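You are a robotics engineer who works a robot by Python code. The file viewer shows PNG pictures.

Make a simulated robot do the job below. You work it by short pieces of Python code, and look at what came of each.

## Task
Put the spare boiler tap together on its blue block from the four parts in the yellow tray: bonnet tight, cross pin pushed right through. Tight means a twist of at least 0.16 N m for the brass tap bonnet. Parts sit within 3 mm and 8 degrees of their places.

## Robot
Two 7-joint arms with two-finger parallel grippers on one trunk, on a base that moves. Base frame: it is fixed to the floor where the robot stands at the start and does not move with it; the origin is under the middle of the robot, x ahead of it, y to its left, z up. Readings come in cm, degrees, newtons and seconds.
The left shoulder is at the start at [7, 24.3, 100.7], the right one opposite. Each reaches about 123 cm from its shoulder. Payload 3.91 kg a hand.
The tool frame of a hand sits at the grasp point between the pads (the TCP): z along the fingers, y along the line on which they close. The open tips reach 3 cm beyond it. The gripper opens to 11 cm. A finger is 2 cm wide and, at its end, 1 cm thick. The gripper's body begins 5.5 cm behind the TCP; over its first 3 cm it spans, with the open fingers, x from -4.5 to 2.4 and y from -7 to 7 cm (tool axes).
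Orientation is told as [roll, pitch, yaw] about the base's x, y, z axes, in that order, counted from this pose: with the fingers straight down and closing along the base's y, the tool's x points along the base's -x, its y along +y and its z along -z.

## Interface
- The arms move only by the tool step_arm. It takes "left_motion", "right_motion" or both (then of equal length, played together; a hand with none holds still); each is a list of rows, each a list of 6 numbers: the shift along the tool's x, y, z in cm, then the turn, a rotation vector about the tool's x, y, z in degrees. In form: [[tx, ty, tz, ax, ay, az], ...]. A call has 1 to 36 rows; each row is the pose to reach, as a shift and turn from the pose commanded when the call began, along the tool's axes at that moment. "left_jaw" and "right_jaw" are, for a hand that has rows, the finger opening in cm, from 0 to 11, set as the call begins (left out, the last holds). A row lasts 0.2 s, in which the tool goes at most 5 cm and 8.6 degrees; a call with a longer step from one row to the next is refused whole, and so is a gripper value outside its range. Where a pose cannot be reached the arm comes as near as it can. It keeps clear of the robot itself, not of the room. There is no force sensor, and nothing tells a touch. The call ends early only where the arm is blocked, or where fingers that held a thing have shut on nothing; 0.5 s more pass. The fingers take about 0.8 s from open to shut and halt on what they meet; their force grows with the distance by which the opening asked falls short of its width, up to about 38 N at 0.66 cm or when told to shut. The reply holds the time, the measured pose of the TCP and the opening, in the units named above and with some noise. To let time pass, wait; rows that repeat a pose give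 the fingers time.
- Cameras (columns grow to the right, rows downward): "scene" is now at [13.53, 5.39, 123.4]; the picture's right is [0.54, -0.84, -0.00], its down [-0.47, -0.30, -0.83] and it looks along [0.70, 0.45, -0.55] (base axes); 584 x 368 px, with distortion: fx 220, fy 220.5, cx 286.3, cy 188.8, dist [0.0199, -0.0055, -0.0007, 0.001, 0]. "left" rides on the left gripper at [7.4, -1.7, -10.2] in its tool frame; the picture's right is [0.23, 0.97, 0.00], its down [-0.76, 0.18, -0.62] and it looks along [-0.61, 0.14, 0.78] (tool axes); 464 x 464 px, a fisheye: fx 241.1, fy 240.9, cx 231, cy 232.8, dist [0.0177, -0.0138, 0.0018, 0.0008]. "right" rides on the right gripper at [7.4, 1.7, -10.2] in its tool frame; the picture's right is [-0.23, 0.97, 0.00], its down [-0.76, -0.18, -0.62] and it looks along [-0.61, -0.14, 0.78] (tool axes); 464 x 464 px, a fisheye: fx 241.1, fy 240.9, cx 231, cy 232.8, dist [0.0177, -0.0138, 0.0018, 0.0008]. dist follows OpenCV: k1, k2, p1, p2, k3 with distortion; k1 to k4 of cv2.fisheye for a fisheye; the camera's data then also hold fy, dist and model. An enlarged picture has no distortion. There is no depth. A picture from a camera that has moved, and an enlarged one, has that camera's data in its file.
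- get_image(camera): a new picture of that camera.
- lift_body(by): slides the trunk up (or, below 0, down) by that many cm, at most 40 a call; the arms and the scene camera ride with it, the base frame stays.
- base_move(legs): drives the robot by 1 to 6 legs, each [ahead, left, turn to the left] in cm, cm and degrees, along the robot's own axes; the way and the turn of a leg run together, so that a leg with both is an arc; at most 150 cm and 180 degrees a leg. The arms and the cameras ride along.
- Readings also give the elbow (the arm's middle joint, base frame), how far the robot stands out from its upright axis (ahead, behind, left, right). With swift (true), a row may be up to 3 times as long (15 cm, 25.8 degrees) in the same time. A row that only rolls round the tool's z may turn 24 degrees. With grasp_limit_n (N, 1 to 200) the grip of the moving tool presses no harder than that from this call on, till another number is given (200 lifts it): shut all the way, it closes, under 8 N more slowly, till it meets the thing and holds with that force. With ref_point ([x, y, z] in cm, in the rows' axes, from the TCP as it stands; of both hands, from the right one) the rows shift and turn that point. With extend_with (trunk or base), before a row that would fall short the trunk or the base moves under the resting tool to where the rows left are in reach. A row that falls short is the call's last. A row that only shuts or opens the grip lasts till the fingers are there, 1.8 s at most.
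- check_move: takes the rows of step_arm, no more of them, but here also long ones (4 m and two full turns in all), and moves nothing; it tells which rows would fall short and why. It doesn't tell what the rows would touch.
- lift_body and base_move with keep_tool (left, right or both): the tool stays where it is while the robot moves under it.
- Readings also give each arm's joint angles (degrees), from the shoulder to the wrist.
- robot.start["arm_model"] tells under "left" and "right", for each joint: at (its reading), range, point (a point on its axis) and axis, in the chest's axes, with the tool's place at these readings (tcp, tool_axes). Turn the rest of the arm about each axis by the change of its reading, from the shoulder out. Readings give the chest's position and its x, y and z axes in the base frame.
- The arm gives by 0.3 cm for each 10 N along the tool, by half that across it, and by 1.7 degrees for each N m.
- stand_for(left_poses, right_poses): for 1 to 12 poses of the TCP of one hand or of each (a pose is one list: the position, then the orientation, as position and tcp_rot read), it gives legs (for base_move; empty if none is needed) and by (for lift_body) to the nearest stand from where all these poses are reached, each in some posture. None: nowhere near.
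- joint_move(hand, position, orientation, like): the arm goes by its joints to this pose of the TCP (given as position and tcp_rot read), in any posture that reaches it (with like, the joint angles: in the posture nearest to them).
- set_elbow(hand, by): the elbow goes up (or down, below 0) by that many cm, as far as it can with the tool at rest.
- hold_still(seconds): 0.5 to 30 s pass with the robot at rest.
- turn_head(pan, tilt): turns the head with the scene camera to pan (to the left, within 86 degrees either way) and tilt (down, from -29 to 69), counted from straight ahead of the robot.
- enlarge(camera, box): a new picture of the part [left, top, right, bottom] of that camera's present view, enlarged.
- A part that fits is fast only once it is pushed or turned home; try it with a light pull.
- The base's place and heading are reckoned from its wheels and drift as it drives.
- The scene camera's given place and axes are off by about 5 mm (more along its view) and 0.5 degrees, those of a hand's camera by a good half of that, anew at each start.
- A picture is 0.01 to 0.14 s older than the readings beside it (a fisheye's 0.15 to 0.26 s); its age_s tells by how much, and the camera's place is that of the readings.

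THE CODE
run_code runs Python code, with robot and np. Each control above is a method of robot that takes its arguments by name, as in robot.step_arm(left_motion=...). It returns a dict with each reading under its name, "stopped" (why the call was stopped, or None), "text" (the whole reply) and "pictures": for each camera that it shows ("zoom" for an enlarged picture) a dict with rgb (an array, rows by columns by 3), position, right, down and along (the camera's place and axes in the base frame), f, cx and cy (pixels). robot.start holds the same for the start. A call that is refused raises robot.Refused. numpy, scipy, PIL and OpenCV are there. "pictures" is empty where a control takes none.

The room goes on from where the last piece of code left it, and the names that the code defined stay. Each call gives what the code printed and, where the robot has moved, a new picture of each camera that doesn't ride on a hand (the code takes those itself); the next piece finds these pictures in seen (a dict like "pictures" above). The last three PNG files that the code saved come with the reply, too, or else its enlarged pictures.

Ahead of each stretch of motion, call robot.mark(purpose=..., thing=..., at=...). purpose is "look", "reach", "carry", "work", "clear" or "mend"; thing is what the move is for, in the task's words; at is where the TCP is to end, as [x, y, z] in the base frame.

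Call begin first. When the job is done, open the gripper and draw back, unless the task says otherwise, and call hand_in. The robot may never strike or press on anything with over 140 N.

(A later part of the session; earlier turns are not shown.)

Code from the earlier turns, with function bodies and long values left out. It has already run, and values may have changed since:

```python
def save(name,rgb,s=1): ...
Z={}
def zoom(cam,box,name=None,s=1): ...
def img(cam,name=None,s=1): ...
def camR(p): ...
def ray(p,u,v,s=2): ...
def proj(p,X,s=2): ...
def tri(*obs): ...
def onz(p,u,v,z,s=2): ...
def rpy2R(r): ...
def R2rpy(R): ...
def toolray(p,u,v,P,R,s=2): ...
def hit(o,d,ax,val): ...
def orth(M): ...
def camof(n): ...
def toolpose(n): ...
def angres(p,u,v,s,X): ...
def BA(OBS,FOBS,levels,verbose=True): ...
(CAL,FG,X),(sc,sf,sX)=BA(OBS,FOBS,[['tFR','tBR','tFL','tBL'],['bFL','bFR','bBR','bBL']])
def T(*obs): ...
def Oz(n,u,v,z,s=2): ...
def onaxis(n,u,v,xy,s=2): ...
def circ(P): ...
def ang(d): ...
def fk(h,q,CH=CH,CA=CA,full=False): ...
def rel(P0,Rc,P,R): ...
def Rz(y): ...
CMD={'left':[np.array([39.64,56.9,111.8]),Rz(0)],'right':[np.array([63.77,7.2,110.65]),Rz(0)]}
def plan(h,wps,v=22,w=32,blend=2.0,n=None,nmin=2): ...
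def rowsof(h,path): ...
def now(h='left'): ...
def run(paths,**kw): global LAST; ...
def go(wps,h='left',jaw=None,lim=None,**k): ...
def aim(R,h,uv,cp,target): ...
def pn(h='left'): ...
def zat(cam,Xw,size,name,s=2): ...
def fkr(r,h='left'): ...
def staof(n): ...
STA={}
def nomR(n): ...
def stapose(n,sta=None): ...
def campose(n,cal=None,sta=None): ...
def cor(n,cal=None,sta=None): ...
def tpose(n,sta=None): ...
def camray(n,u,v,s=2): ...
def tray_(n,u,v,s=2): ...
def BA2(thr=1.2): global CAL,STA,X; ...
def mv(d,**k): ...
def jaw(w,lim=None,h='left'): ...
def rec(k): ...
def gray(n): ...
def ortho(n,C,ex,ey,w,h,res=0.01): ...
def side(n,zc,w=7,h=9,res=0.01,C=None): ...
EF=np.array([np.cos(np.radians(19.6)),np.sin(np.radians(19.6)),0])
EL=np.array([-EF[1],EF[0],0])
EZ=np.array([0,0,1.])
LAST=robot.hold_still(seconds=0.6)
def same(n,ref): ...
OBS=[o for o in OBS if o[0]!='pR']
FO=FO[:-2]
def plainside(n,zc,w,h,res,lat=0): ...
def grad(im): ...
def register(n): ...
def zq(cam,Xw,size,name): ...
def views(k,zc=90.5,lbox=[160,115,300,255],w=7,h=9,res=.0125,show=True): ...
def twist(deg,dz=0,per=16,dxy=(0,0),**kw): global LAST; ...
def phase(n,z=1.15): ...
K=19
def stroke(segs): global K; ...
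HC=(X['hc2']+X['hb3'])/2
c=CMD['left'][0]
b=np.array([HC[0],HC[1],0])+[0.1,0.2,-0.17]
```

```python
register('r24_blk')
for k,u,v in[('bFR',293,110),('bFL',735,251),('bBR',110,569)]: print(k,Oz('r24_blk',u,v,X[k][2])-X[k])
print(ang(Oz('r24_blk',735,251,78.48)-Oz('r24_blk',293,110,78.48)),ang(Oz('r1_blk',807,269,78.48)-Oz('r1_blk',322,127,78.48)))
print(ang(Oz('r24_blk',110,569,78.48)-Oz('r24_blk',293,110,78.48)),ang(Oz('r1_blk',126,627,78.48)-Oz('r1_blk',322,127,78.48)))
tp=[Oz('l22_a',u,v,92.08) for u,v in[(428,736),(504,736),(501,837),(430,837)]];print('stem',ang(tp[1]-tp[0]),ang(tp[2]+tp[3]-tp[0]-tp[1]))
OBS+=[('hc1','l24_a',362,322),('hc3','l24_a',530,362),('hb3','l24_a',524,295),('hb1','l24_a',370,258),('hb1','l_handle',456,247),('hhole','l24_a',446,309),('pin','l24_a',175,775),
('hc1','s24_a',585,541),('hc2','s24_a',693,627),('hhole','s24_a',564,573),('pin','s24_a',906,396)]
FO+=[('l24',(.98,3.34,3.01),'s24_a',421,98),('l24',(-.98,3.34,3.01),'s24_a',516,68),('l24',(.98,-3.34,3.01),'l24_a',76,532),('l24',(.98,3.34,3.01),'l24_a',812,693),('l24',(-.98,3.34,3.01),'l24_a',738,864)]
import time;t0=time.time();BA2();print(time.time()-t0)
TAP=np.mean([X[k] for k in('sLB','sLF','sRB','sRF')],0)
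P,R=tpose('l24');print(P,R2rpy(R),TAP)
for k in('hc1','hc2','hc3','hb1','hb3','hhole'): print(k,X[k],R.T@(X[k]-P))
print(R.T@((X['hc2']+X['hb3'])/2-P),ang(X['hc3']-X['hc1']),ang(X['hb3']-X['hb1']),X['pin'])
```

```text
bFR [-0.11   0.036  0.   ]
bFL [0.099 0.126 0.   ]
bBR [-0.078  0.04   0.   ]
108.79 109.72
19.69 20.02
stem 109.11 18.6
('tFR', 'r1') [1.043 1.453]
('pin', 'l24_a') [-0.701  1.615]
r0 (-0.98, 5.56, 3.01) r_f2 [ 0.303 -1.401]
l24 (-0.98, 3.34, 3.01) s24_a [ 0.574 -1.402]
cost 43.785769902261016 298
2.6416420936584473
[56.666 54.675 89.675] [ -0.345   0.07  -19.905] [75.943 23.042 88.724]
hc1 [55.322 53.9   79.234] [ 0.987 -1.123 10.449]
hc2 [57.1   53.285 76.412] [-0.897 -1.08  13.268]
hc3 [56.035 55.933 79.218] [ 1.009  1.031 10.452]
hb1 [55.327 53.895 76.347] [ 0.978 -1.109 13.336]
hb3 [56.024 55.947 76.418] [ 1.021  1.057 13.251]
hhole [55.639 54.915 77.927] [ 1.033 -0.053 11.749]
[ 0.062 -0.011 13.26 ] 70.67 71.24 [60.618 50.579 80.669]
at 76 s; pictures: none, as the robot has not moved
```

```python
HC=(X['hc2']+X['hb3'])/2; d=HC-P; d[2]=-5.6
go([(CMD['left'][0]+d,Rz(-19.4))],v=9,jaw=3.0)
rec(25)
zoom('left',[175,125,295,245],'l25_a',2)
zat('scene',[HC[0],HC[1],81],56,'s25_a')
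```

```text
left cmd [56.532 54.773 83.83 ] [  0.    0.  -19.4] | cam [56.392 54.623 84.044] [ -0.028  -0.037 -19.5  ] | read [56.41, 54.6, 84.02] [-0.2, 0.2, -19.5] w 4.63 q [-40.1, 91.6, 42.8, 121.7, 92.3, -91.4, 13.2]
at 78 s; pictures: scene, l25_a.png, s25_a.png
```

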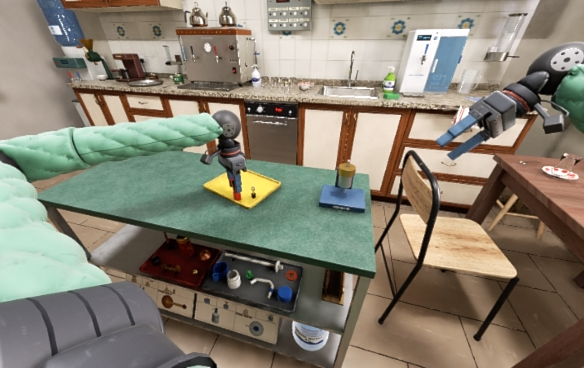

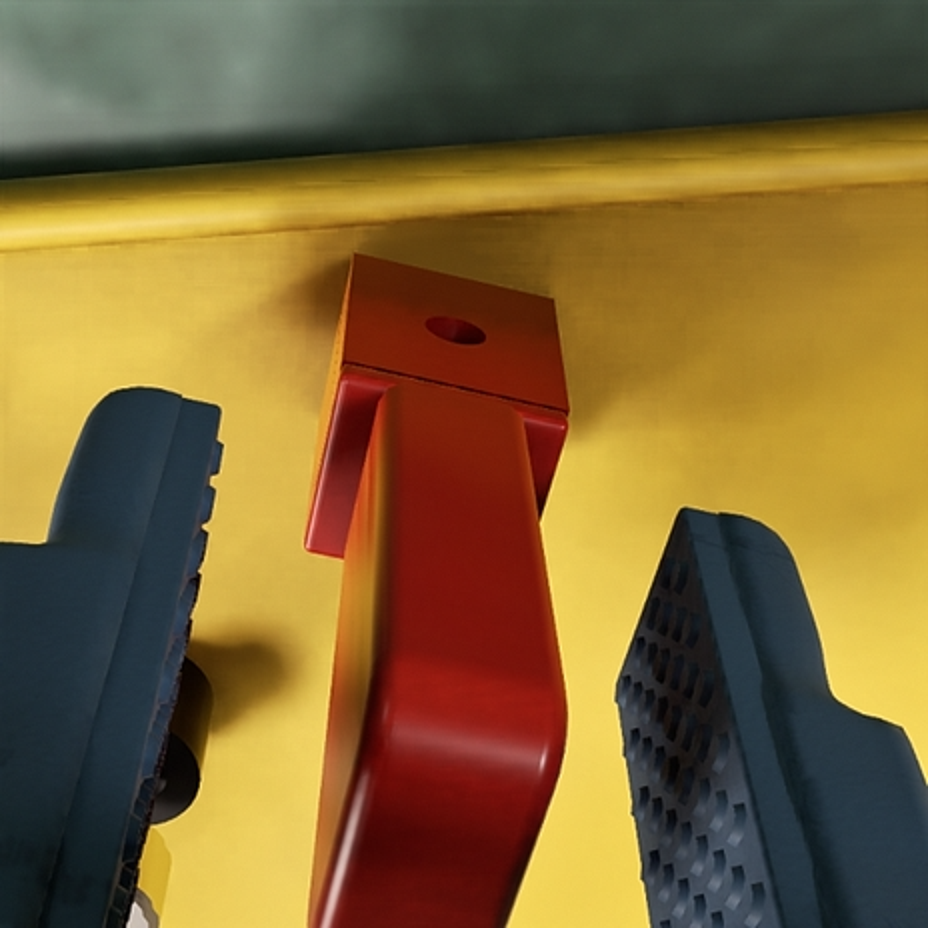

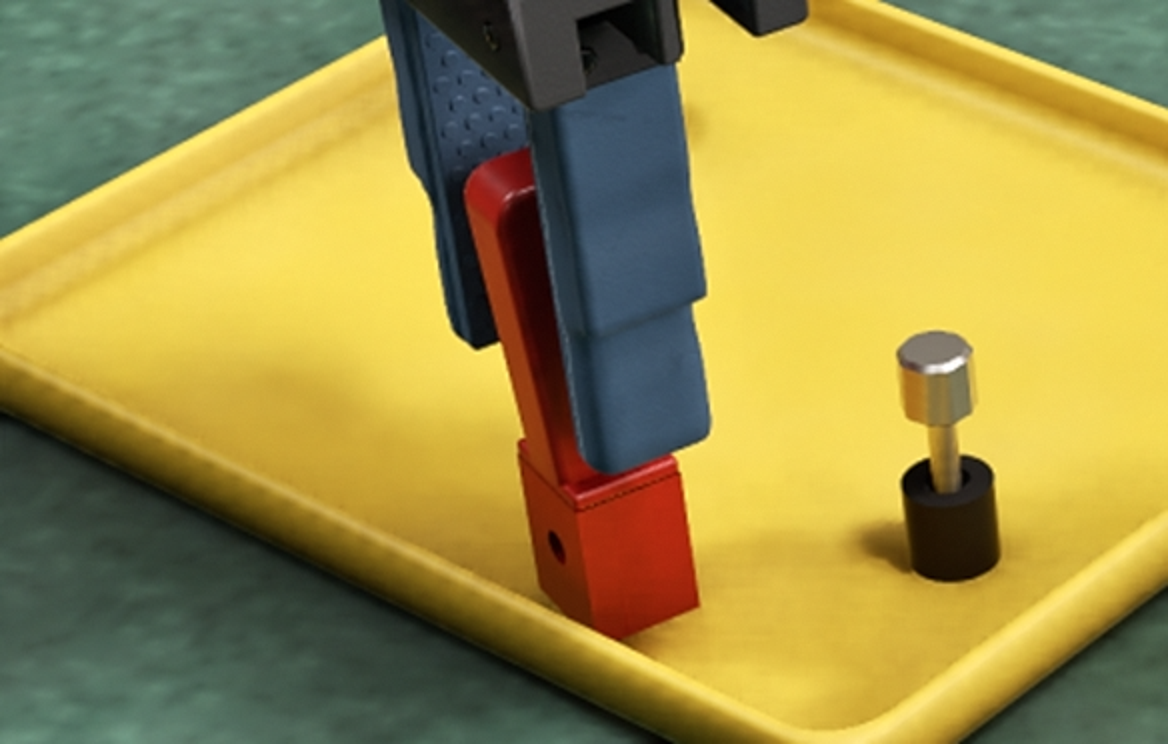

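```python
jaw(0,lim=25)
rec(26); Z['l26_a']=zoom('left',[175,110,295,230])
if 1.0<LAST['left_width']<1.9:
    robot.mark(purpose='carry',thing='red tap handle',at=[75.92,23.03,97.55])
    c=CMD['left'][0]
    go([(c+[0,0,8],None),([64,43,103],Rz(-45)),([76.08,23.27,103.5],Rz(-71)),([76.08,23.27,100.45],None)],v=20,blend=1.6)
    views(27,zc=93,lbox=[175,110,295,230])
    save('l26_a.png',Z['l26_a']['rgb'],2)
```

```text
left cmd [56.532 54.773 83.83 ] [  0.    0.  -19.4] | cam [56.296 54.531 84.082] [  0.003  -0.168 -19.489] | read [56.3, 54.59, 83.87] [0.0, -0.3, -19.5] w 1.32 q [-39.8, 91.3, 42.7, 122.0, 91.9, -91.3, 13.4]
left cmd [ 76.08  23.27 100.45] [  0.   0. -71.] | cam [ 75.941  23.127 100.759] [ -0.212   0.038 -70.744] | read [76.05, 23.05, 100.6] [-0.1, 0.0, -71.0] w 1.32 q [-53.0, 135.7, 62.1, 103.1, 114.4, -83.9, -19.7]
scene (0.75, 0.0, 0.045) right (0.87, 0.075, -0.075)
at 83 s; pictures: scene, l27_a.png, side27.png, l26_a.png
```

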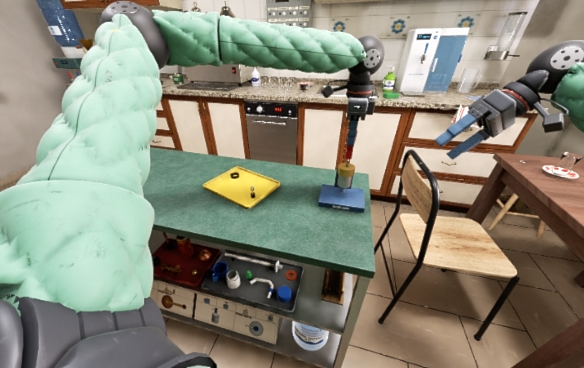

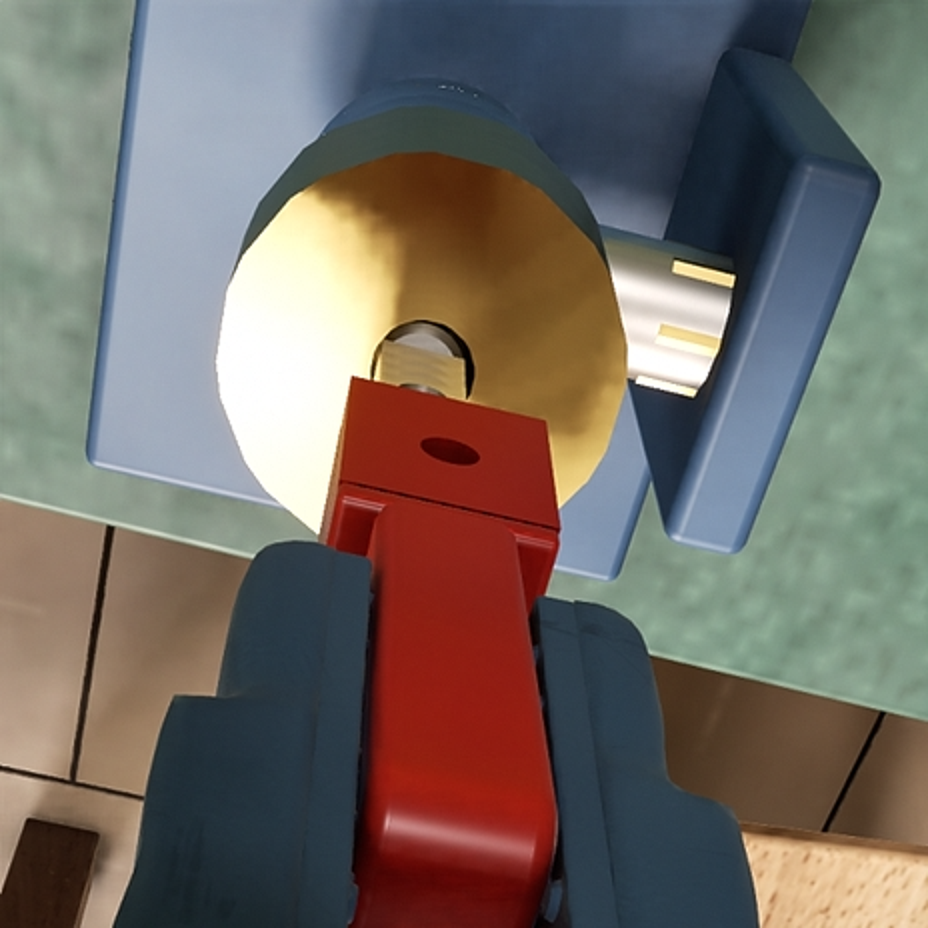

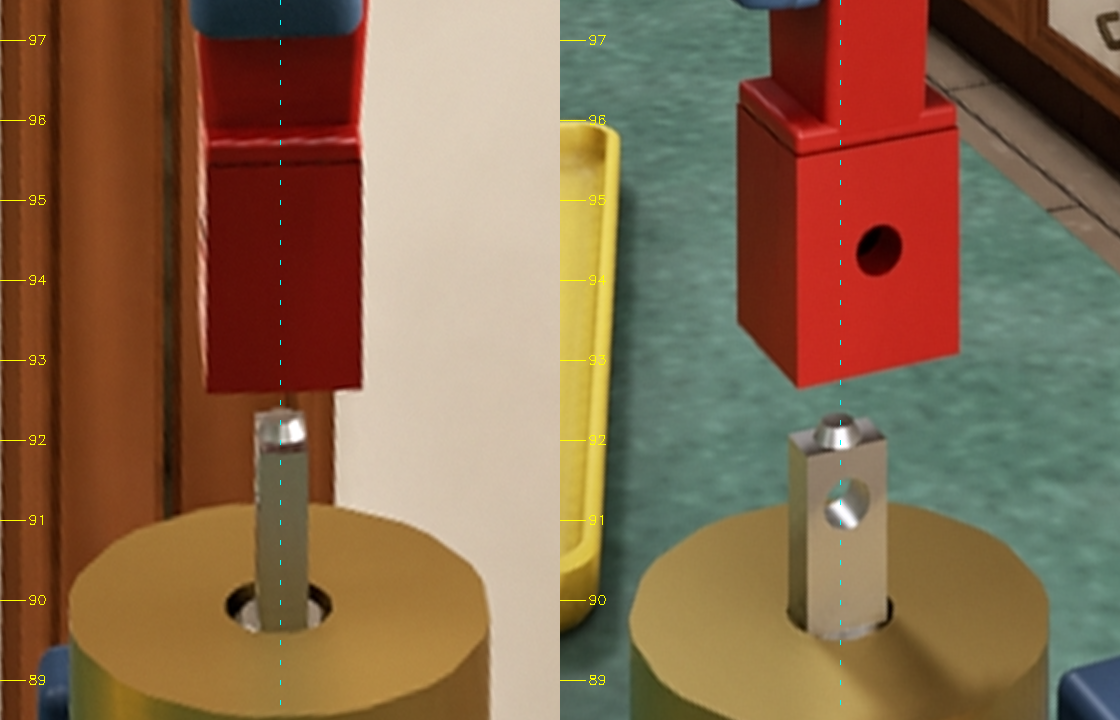

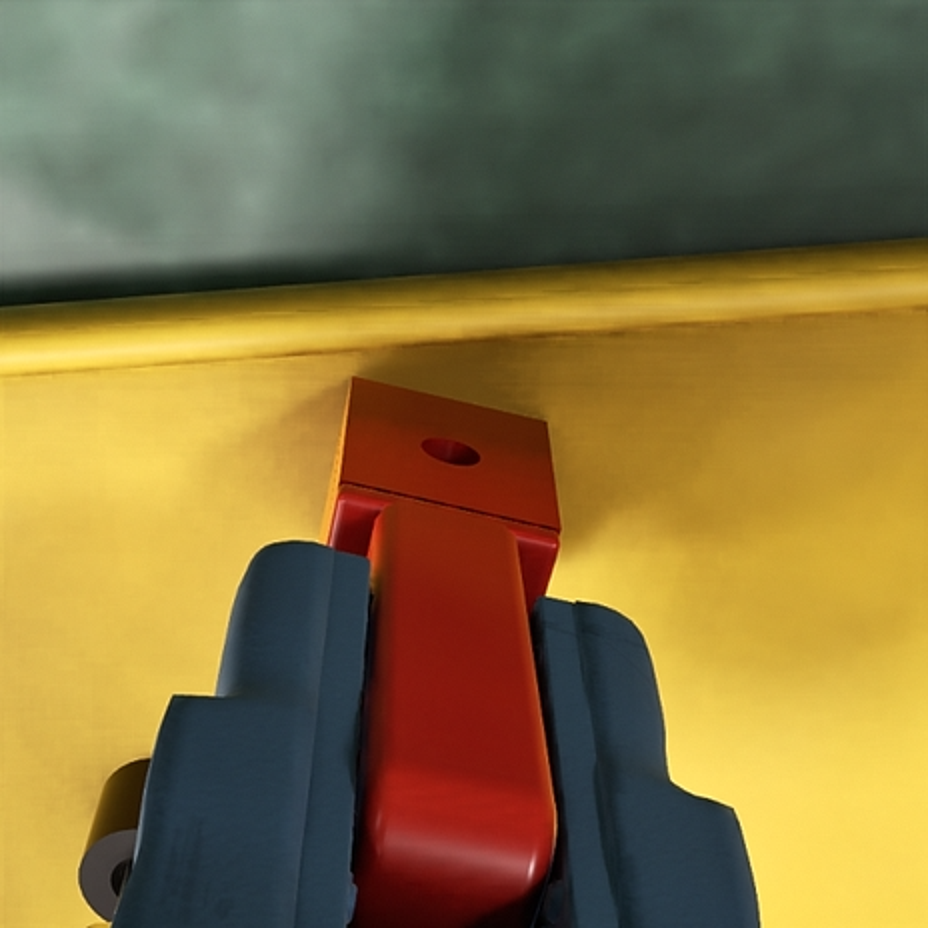

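```python
c=CMD['left'][0]+[-0.135,-0.045,0]
go([(c+[0,0,-0.45],None),(c+[0,0,-1.6],None)],v=2.5,blend=0.12)
views(28,zc=93,lbox=[175,110,295,230])
```

```text
left cmd [75.945 23.225 98.85 ] [  0.   0. -71.] | cam [75.818 22.99  99.122] [ -0.055   0.13  -70.782] | read [75.83, 23.0, 99.11] [0.0, 0.0, -71.0] w 1.32 q [-53.6, 135.6, 61.4, 103.8, 113.6, -82.7, -19.3]
scene (0.75, 0.0, 0.045) right (0.87, 0.06, -0.105)
at 85 s; pictures: scene, l28_a.png, side28.png
```

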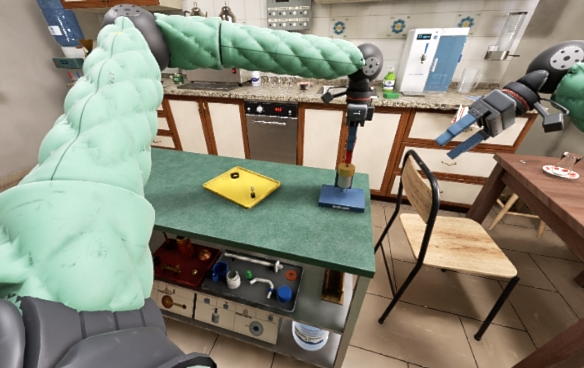

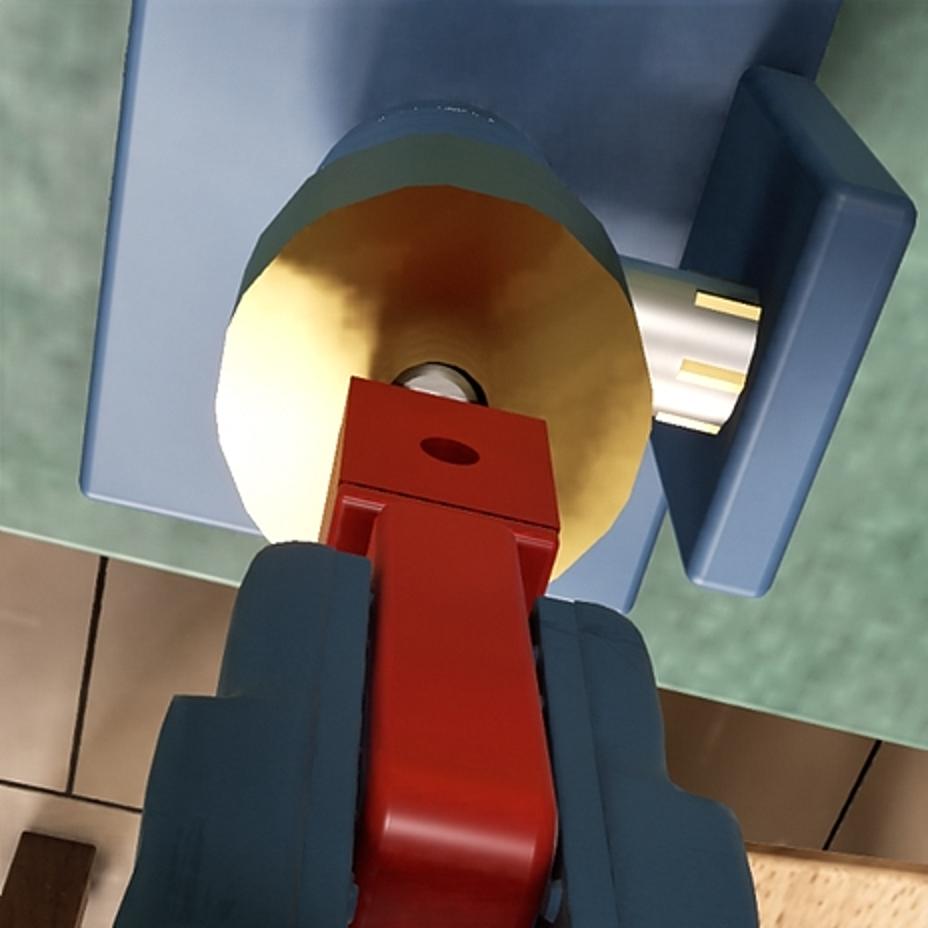

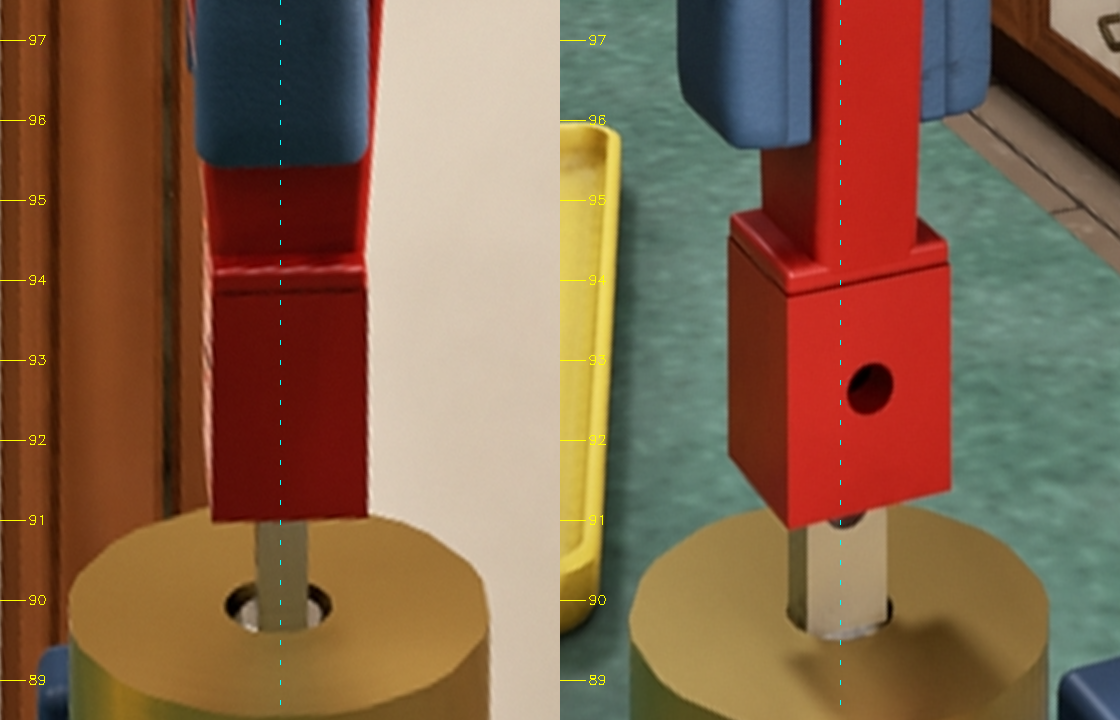

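```python
robot.mark(purpose='work',thing='red tap handle',at=[75.92,23.03,97.5])
c=CMD['left'][0]+0.06*EL+[0.005,0,0]
go([(c+[0,0,-0.5],None),(c+[0,0,-1.95],None)],v=2.2,blend=0.12)
views(29,zc=92.5,lbox=[175,110,295,230])
```

```text
left cmd [75.93  23.282 96.9  ] [  0.   0. -71.] | cam [75.816 23.001 97.617] [ -0.005  -0.054 -70.79 ] | read [75.92, 23.11, 97.51] [0.0, -0.1, -71.0] w 1.32 q [-55.1, 135.3, 61.7, 104.4, 112.3, -81.8, -18.8]
scene (0.76, 0.0, 0.075) right (0.87, -0.165, -0.045)
at 86 s; pictures: scene, l29_a.png, side29.png
```

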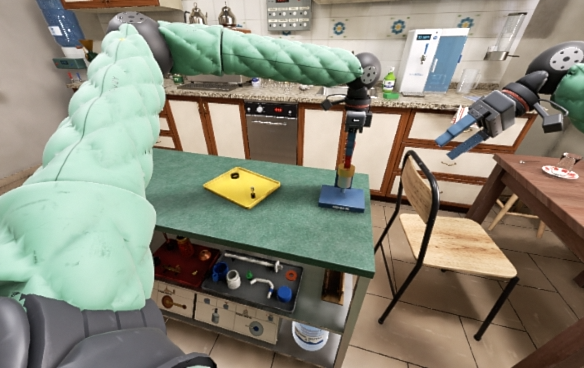

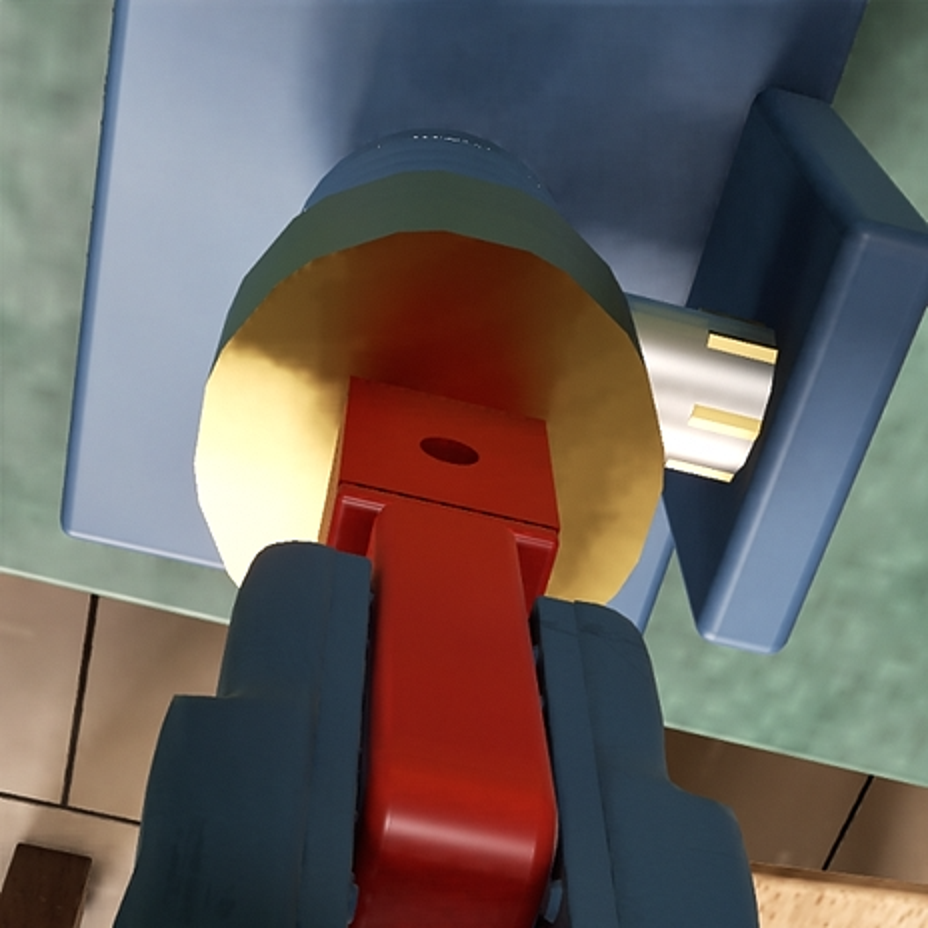

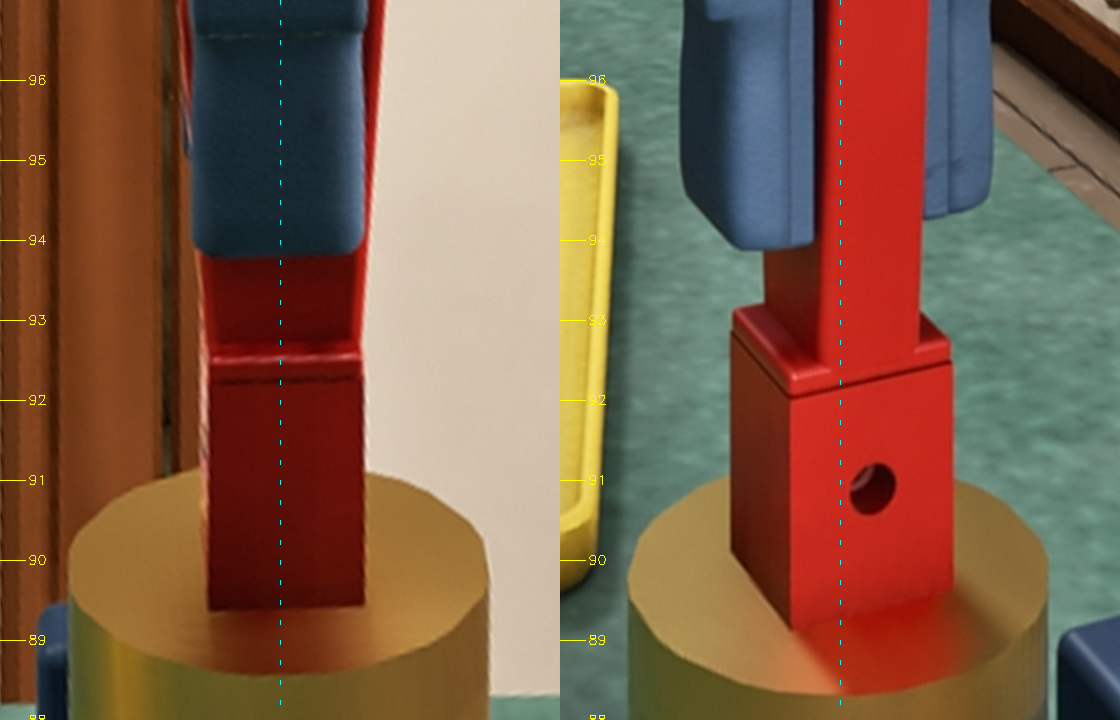

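```python
mv(-0.06*EF+[0,0,0.38],n=2)
views(30,zc=91.5,lbox=[175,110,295,230],w=6,h=6,res=.008)
```

```text
left cmd [75.873 23.261 97.28 ] [  0.   0. -71.] | cam [75.741 23.136 97.552] [  0.031   0.072 -70.911] | read [75.78, 23.18, 97.44] [0.0, -0.1, -71.0] w 1.32 q [-55.0, 135.2, 61.6, 104.6, 112.3, -81.8, -18.7]
scene (0.75, 0.0, 0.045) right (0.86, -0.03, -0.12)
at 87 s; pictures: scene, l30_a.png, side30.png
```

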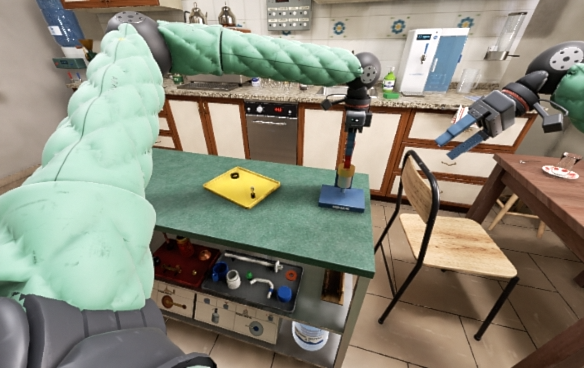

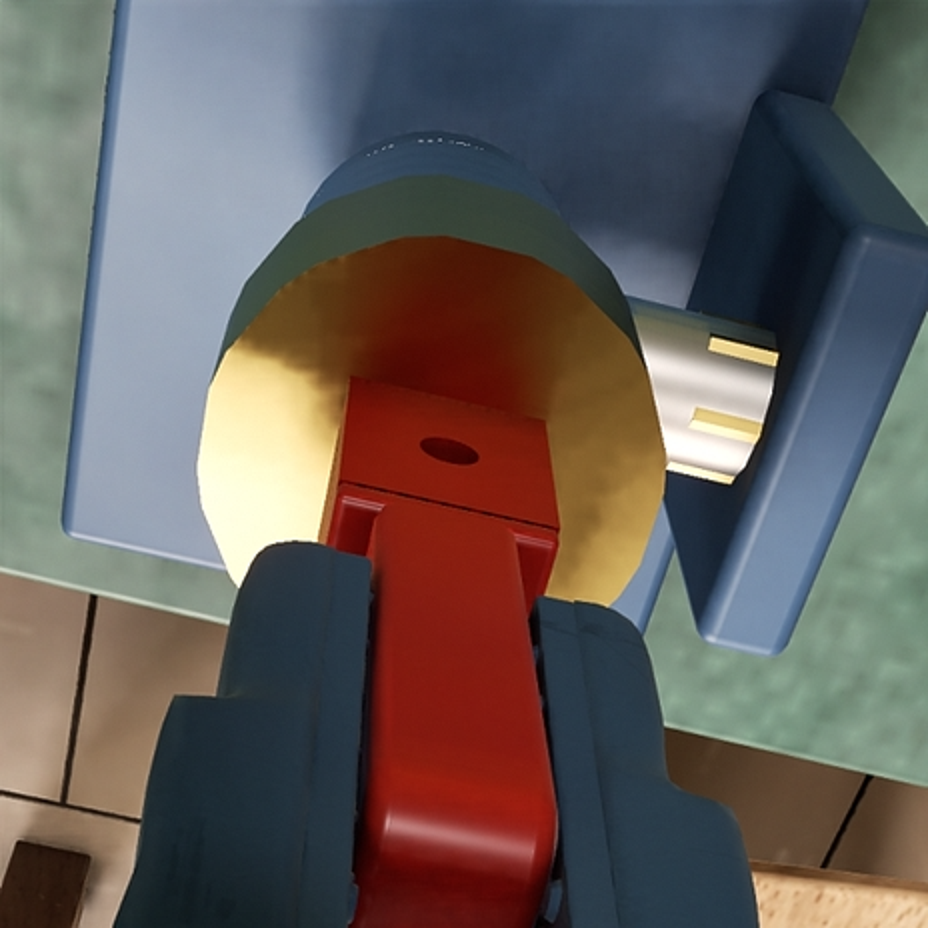

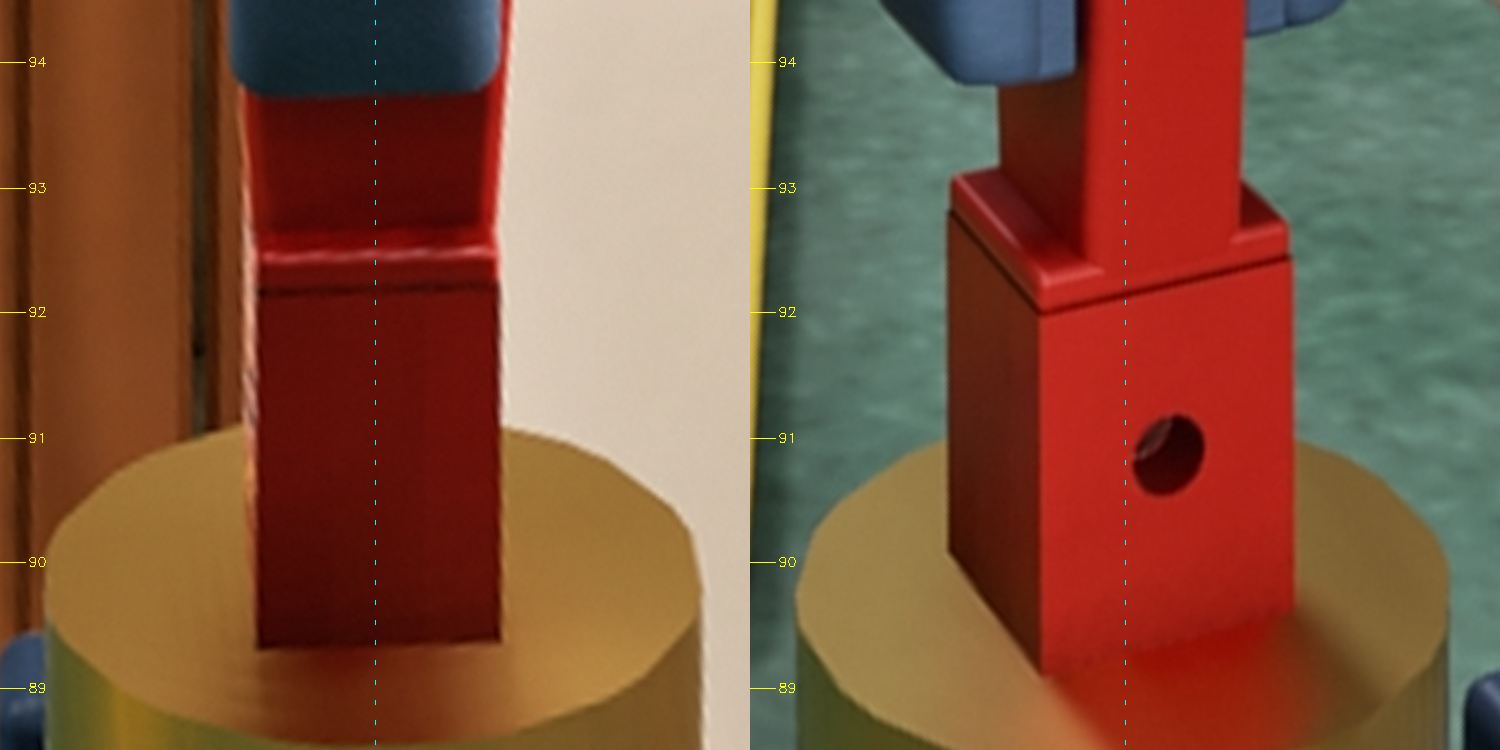

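```python
YB=19.1
EF=np.array([np.cos(np.radians(YB)),np.sin(np.radians(YB)),0]); EL=np.array([-EF[1],EF[0],0]); B=np.array([EF,EL,EZ])
RI=np.array([EZ,-EF,-EL]).T; print(np.linalg.det(RI))
HOLE=np.array([75.92,23.04,91.42])
pin=X['pin']
for psi in(40,70,109):
    seq=[(CMD['left'][0]+[0,0,7],CMD['left'][1]),([pin[0],pin[1],97],Rz(min(psi,100))),([pin[0],pin[1],82.5],Rz(psi)),([pin[0],pin[1],89],Rz(psi)),(HOLE+EL*12,RI),(HOLE+EL*4,RI)]
    print(psi,robot.check_move(left_motion=[rel(*CMD['left'],p,R) for p,R in seq])['text'])
print('pin',[onaxis('s9_a',u,v,pin) for u,v in[(449,530),(537,530),(454,585),(541,585),(487,620),(519,620),(455,660),(559,660)]])
```

```text
1.0
40 every row is in reach
70 every row is in reach
109 left hand would fall short: row 3, 4, 5, 6 (row 3: joint 7 at its end (1 is at the shoulder); short by 1.8 cm and 42.0 degrees; another posture of the arm reaches the last pose; with extend_with the robot looks for a place from which the rows are in reach)
pin [(np.float64(80.56), 0.661), (np.float64(80.4), -0.645), (np.float64(79.57), 0.678), (np.float64(79.4), -0.622), (np.float64(78.86), 0.242), (np.float64(78.8), -0.238), (np.float64(78.19), 0.789), (np.float64(77.99), -0.781)]
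at 87 s; pictures: scene
```

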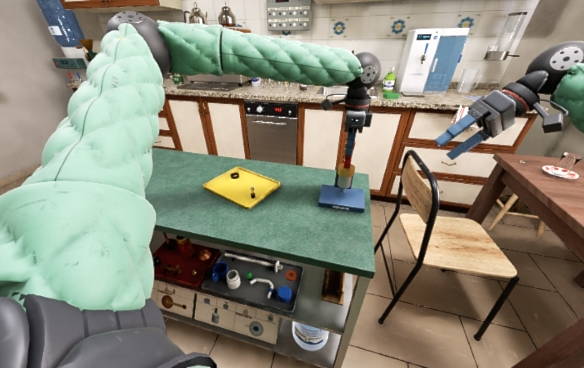

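```python
save('pinhead.png',np.hstack([ortho(n,pin,[0,-1,0],[-1,0,0],2,2,.004) for n in('l7_c','l24_a','l_handle')]))
```

```text
at 87 s; pictures: pinhead.png
```

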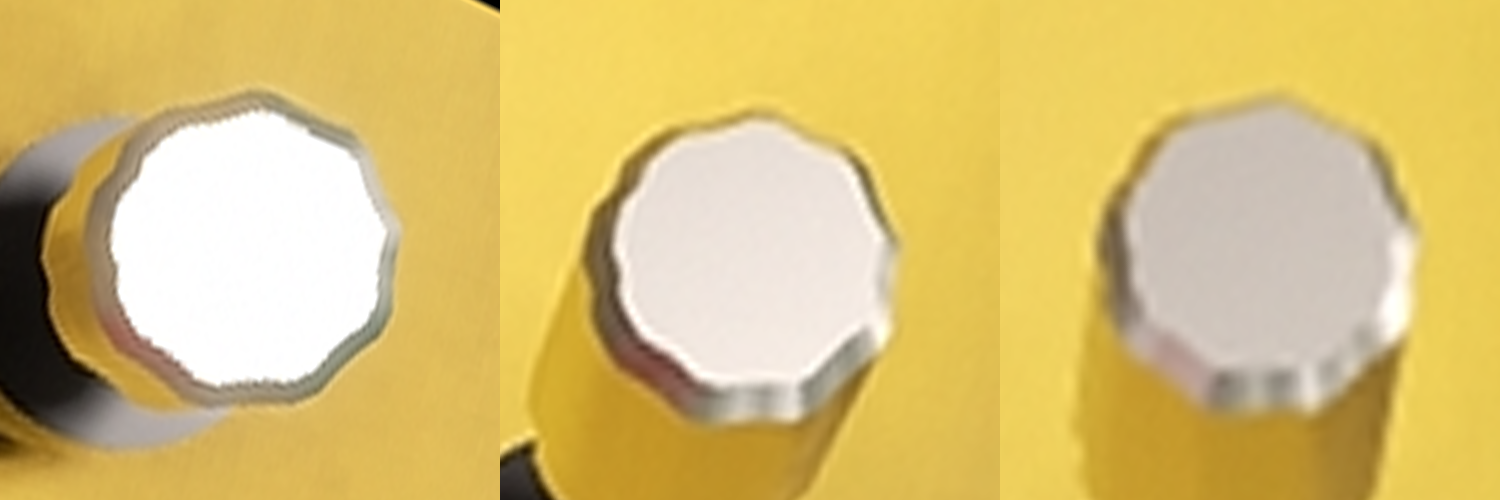

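```python
robot.mark(purpose='clear',thing='red tap handle',at=[75.8,23.1,97.5])
jaw(4.0)
robot.mark(purpose='reach',thing='cross pin',at=[float(pin[0]),float(pin[1]),82.6])
c=CMD['left'][0]; b=np.array([pin[0],pin[1],0])+[0.08,0.2,-0.17]
pl=plan('left',[(c+EL*7+[0,0,0.5],None),(b+[0,0,90],Rz(40)),(b+[0,0,85.3],None)],v=16,w=38,blend=1.3)
ck=robot.check_move(left_motion=rowsof('left',pl))['text'];print(ck,len(pl))
if ck.startswith('every'):
    run({'left':pl})
    views(31,zc=91.5,lbox=[185,130,275,220],w=6,h=6,res=.008)
    zat('scene',[pin[0],pin[1],80],48,'s31_b')
```

```text
left cmd [75.873 23.261 97.28 ] [  0.   0. -71.] | cam [75.726 23.059 97.45 ] [ -0.055  -0.012 -70.874] | read [75.74, 23.06, 97.31] [0.0, 0.0, -71.0] w 4.01 q [-55.0, 135.2, 61.6, 104.7, 112.3, -81.8, -18.7]
every row is in reach 25
left cmd [60.698 50.779 85.13 ] [ 0.  0. 40.] | cam [60.575 50.636 85.383] [-0.211  0.236 39.811] | read [60.58, 50.44, 85.18] [-0.1, 0.1, 39.9] w 4.01 q [-36.3, 102.1, 35.5, 119.5, 97.5, -83.6, 76.1]
scene (0.83, 0.015, 0.06) right (0.91, -0.045, -0.135)
at 93 s; pictures: scene, l31_a.png, side31.png, s31_b.png
```

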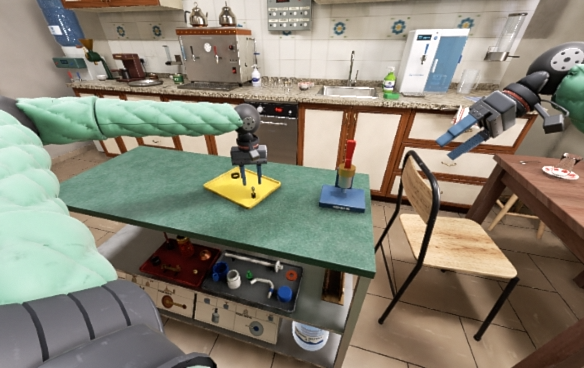

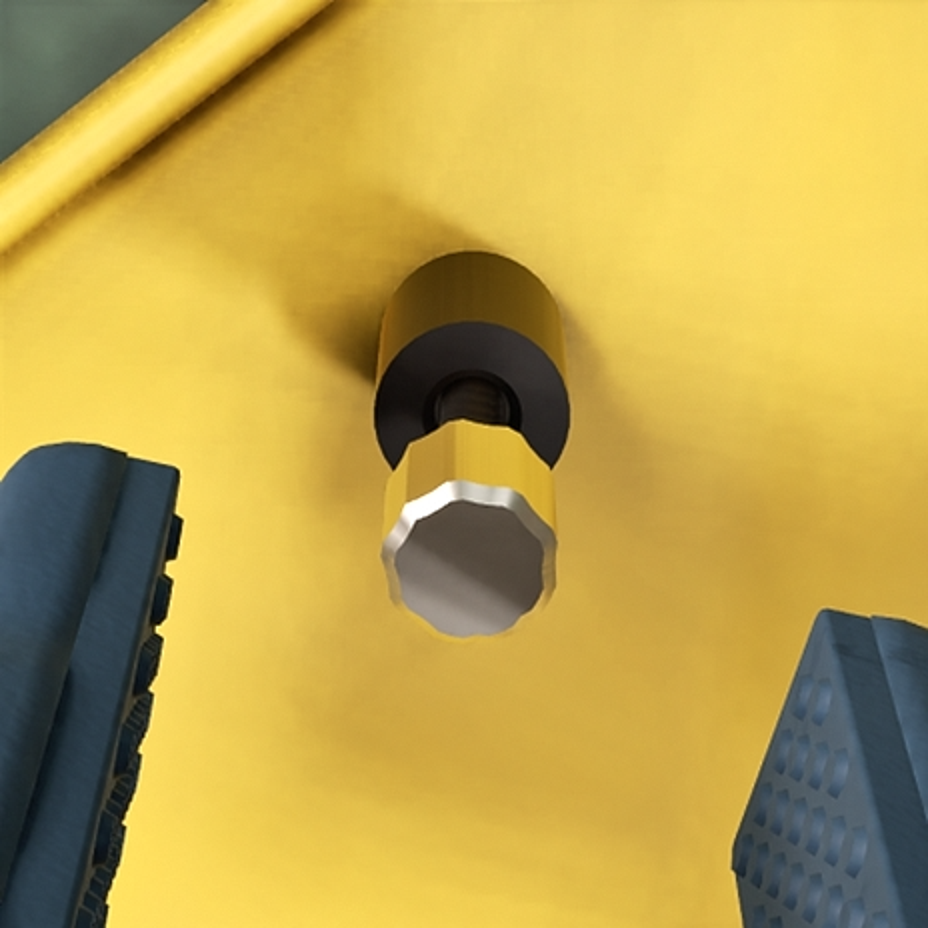

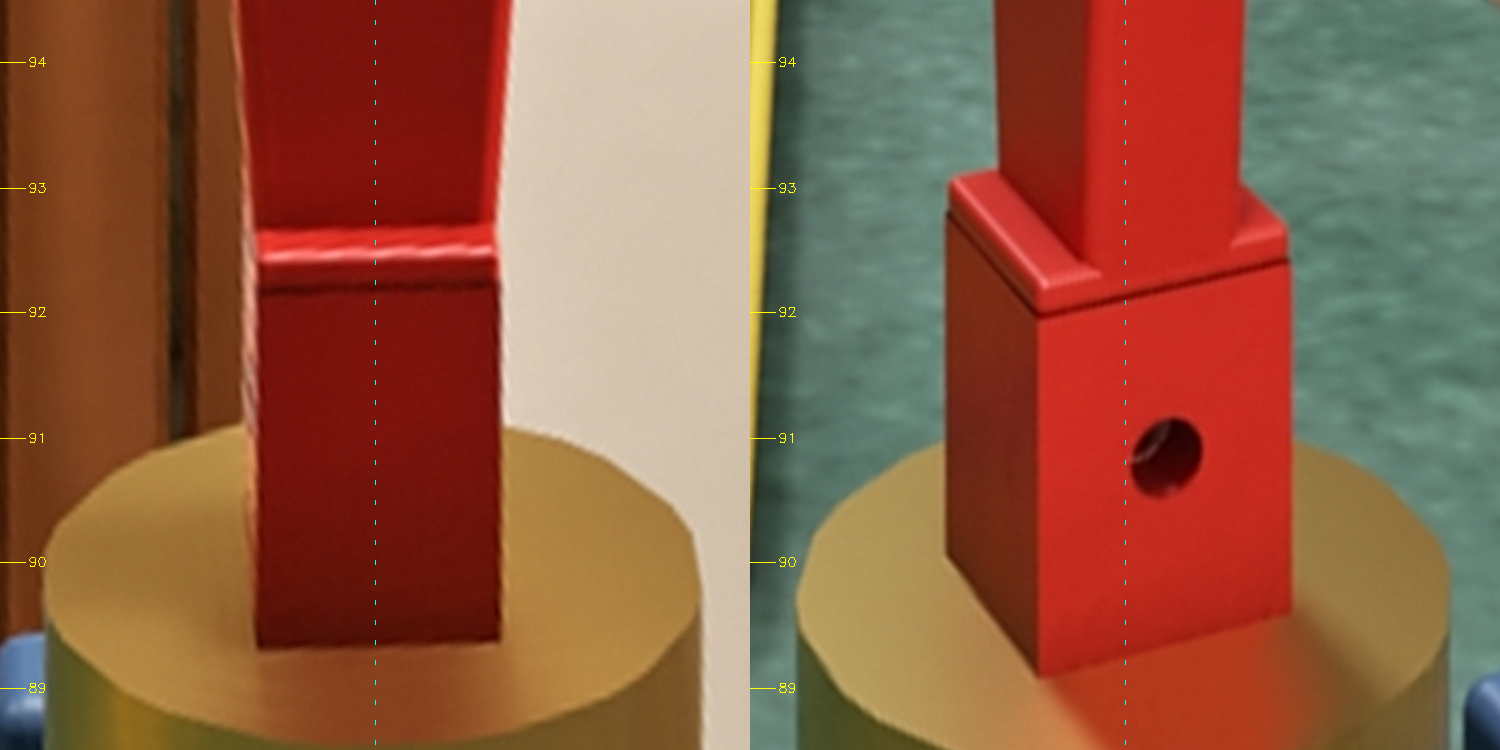

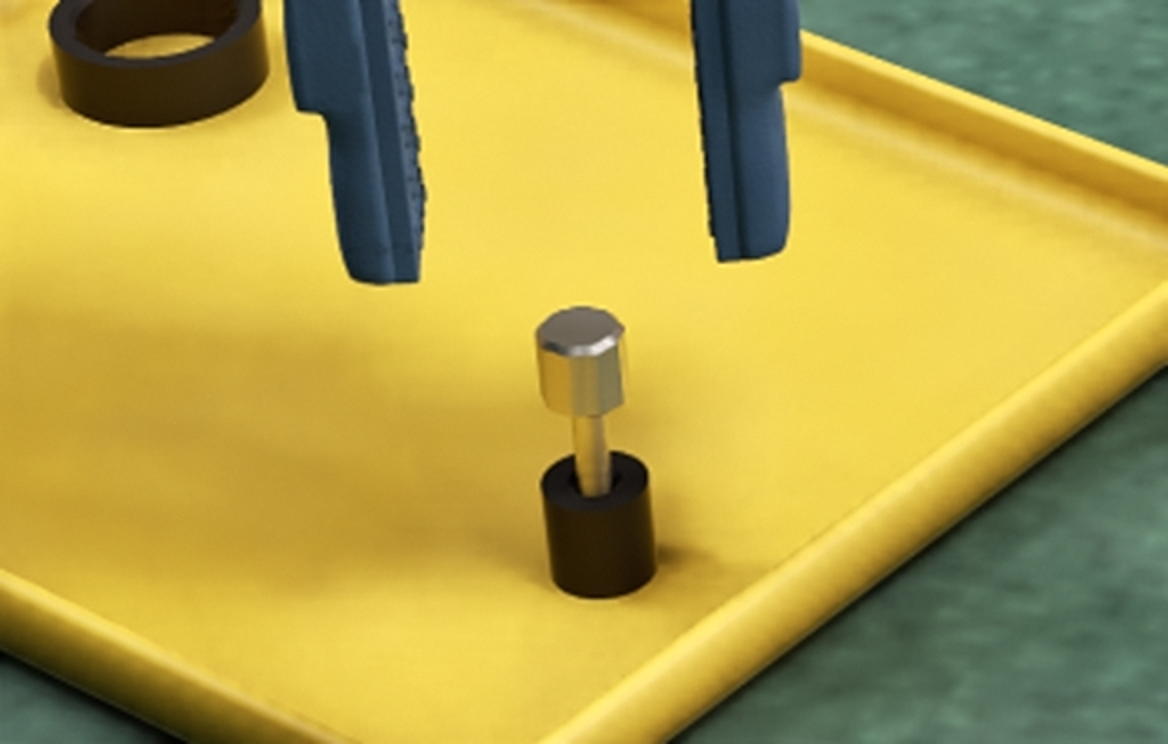

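```python
regs31={k:STA[k].copy() for k in('s31','r31')}
OBS+=[('pin','l31_a',469,568),('pin','s31_b',580,327),('hold','l31_a',472,412),('hold','s31_b',594,481),('hold','l24_a',198,681),('hold','l_handle',165,570),('hold','s24_a',917,514)]
FO+=[('l31',(.98,2.065,3.01),'s31_b',419,282),('l31',(.98,-2.065,3.01),'s31_b',718,263),('l31',(.98,-2.065,3.01),'l31_a',181,468),('l31',(.98,2.065,3.01),'l31_a',823,607)]
BA2()
P,R=tpose('l31');print(P,R2rpy(R),R.T@(X['pin']-P),R.T@(X['hold']-P),X['pin'],X['hold'])
```

```text
('tFR', 'r1') [1.024 1.468]
('pin', 'l24_a') [-0.466  1.487]
r0 (-0.98, 5.56, 3.01) r_f2 [ 0.312 -1.397]
l24 (0.98, 3.34, 3.01) s24_a [-0.384 -1.214]
l24 (-0.98, 3.34, 3.01) s24_a [ 0.506 -1.569]
l31 (0.98, 2.065, 3.01) l31_a [-1.654 -0.481]
cost 49.515004057234755 323
[60.566 50.565 85.284] [-0.167  0.193 39.842] [-0.067 -0.015  4.615] [-0.056 -0.001  7.321] [60.623 50.576 80.669] [60.604 50.568 77.963]
at 93 s; pictures: none, as the robot has not moved
```

```python
mv([0.06,0.01,-2.66],v=5,jaw=2.2)
rec(32); Z['l32_a']=zoom('left',[185,140,275,230]); zq('scene',[pin[0],pin[1],80],48,'s32_b')
jaw(0,lim=30)
rec(33)
zoom('left',[185,140,275,230],'l33_a',2)
zat('scene',[pin[0],pin[1],80],48,'s33_b')
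```

```text
left cmd [60.758 50.789 82.47 ] [ 0.  0. 40.] | cam [60.833 50.677 82.64 ] [-0.243 -0.128 39.859] | read [60.69, 50.63, 82.66] [-0.1, -0.3, 39.8] w 2.2 q [-37.9, 102.3, 34.0, 119.6, 95.7, -80.8, 76.3]
left cmd [60.758 50.789 82.47 ] [ 0.  0. 40.] | cam [60.778 50.656 82.65 ] [-0.278  0.011 39.858] | read [60.59, 50.57, 82.65] [-0.1, 0.1, 39.8] w 1.13 q [-37.9, 102.3, 34.0, 119.6, 95.8, -80.9, 76.2]
at 95 s; pictures: scene, l33_a.png, s33_b.png
```

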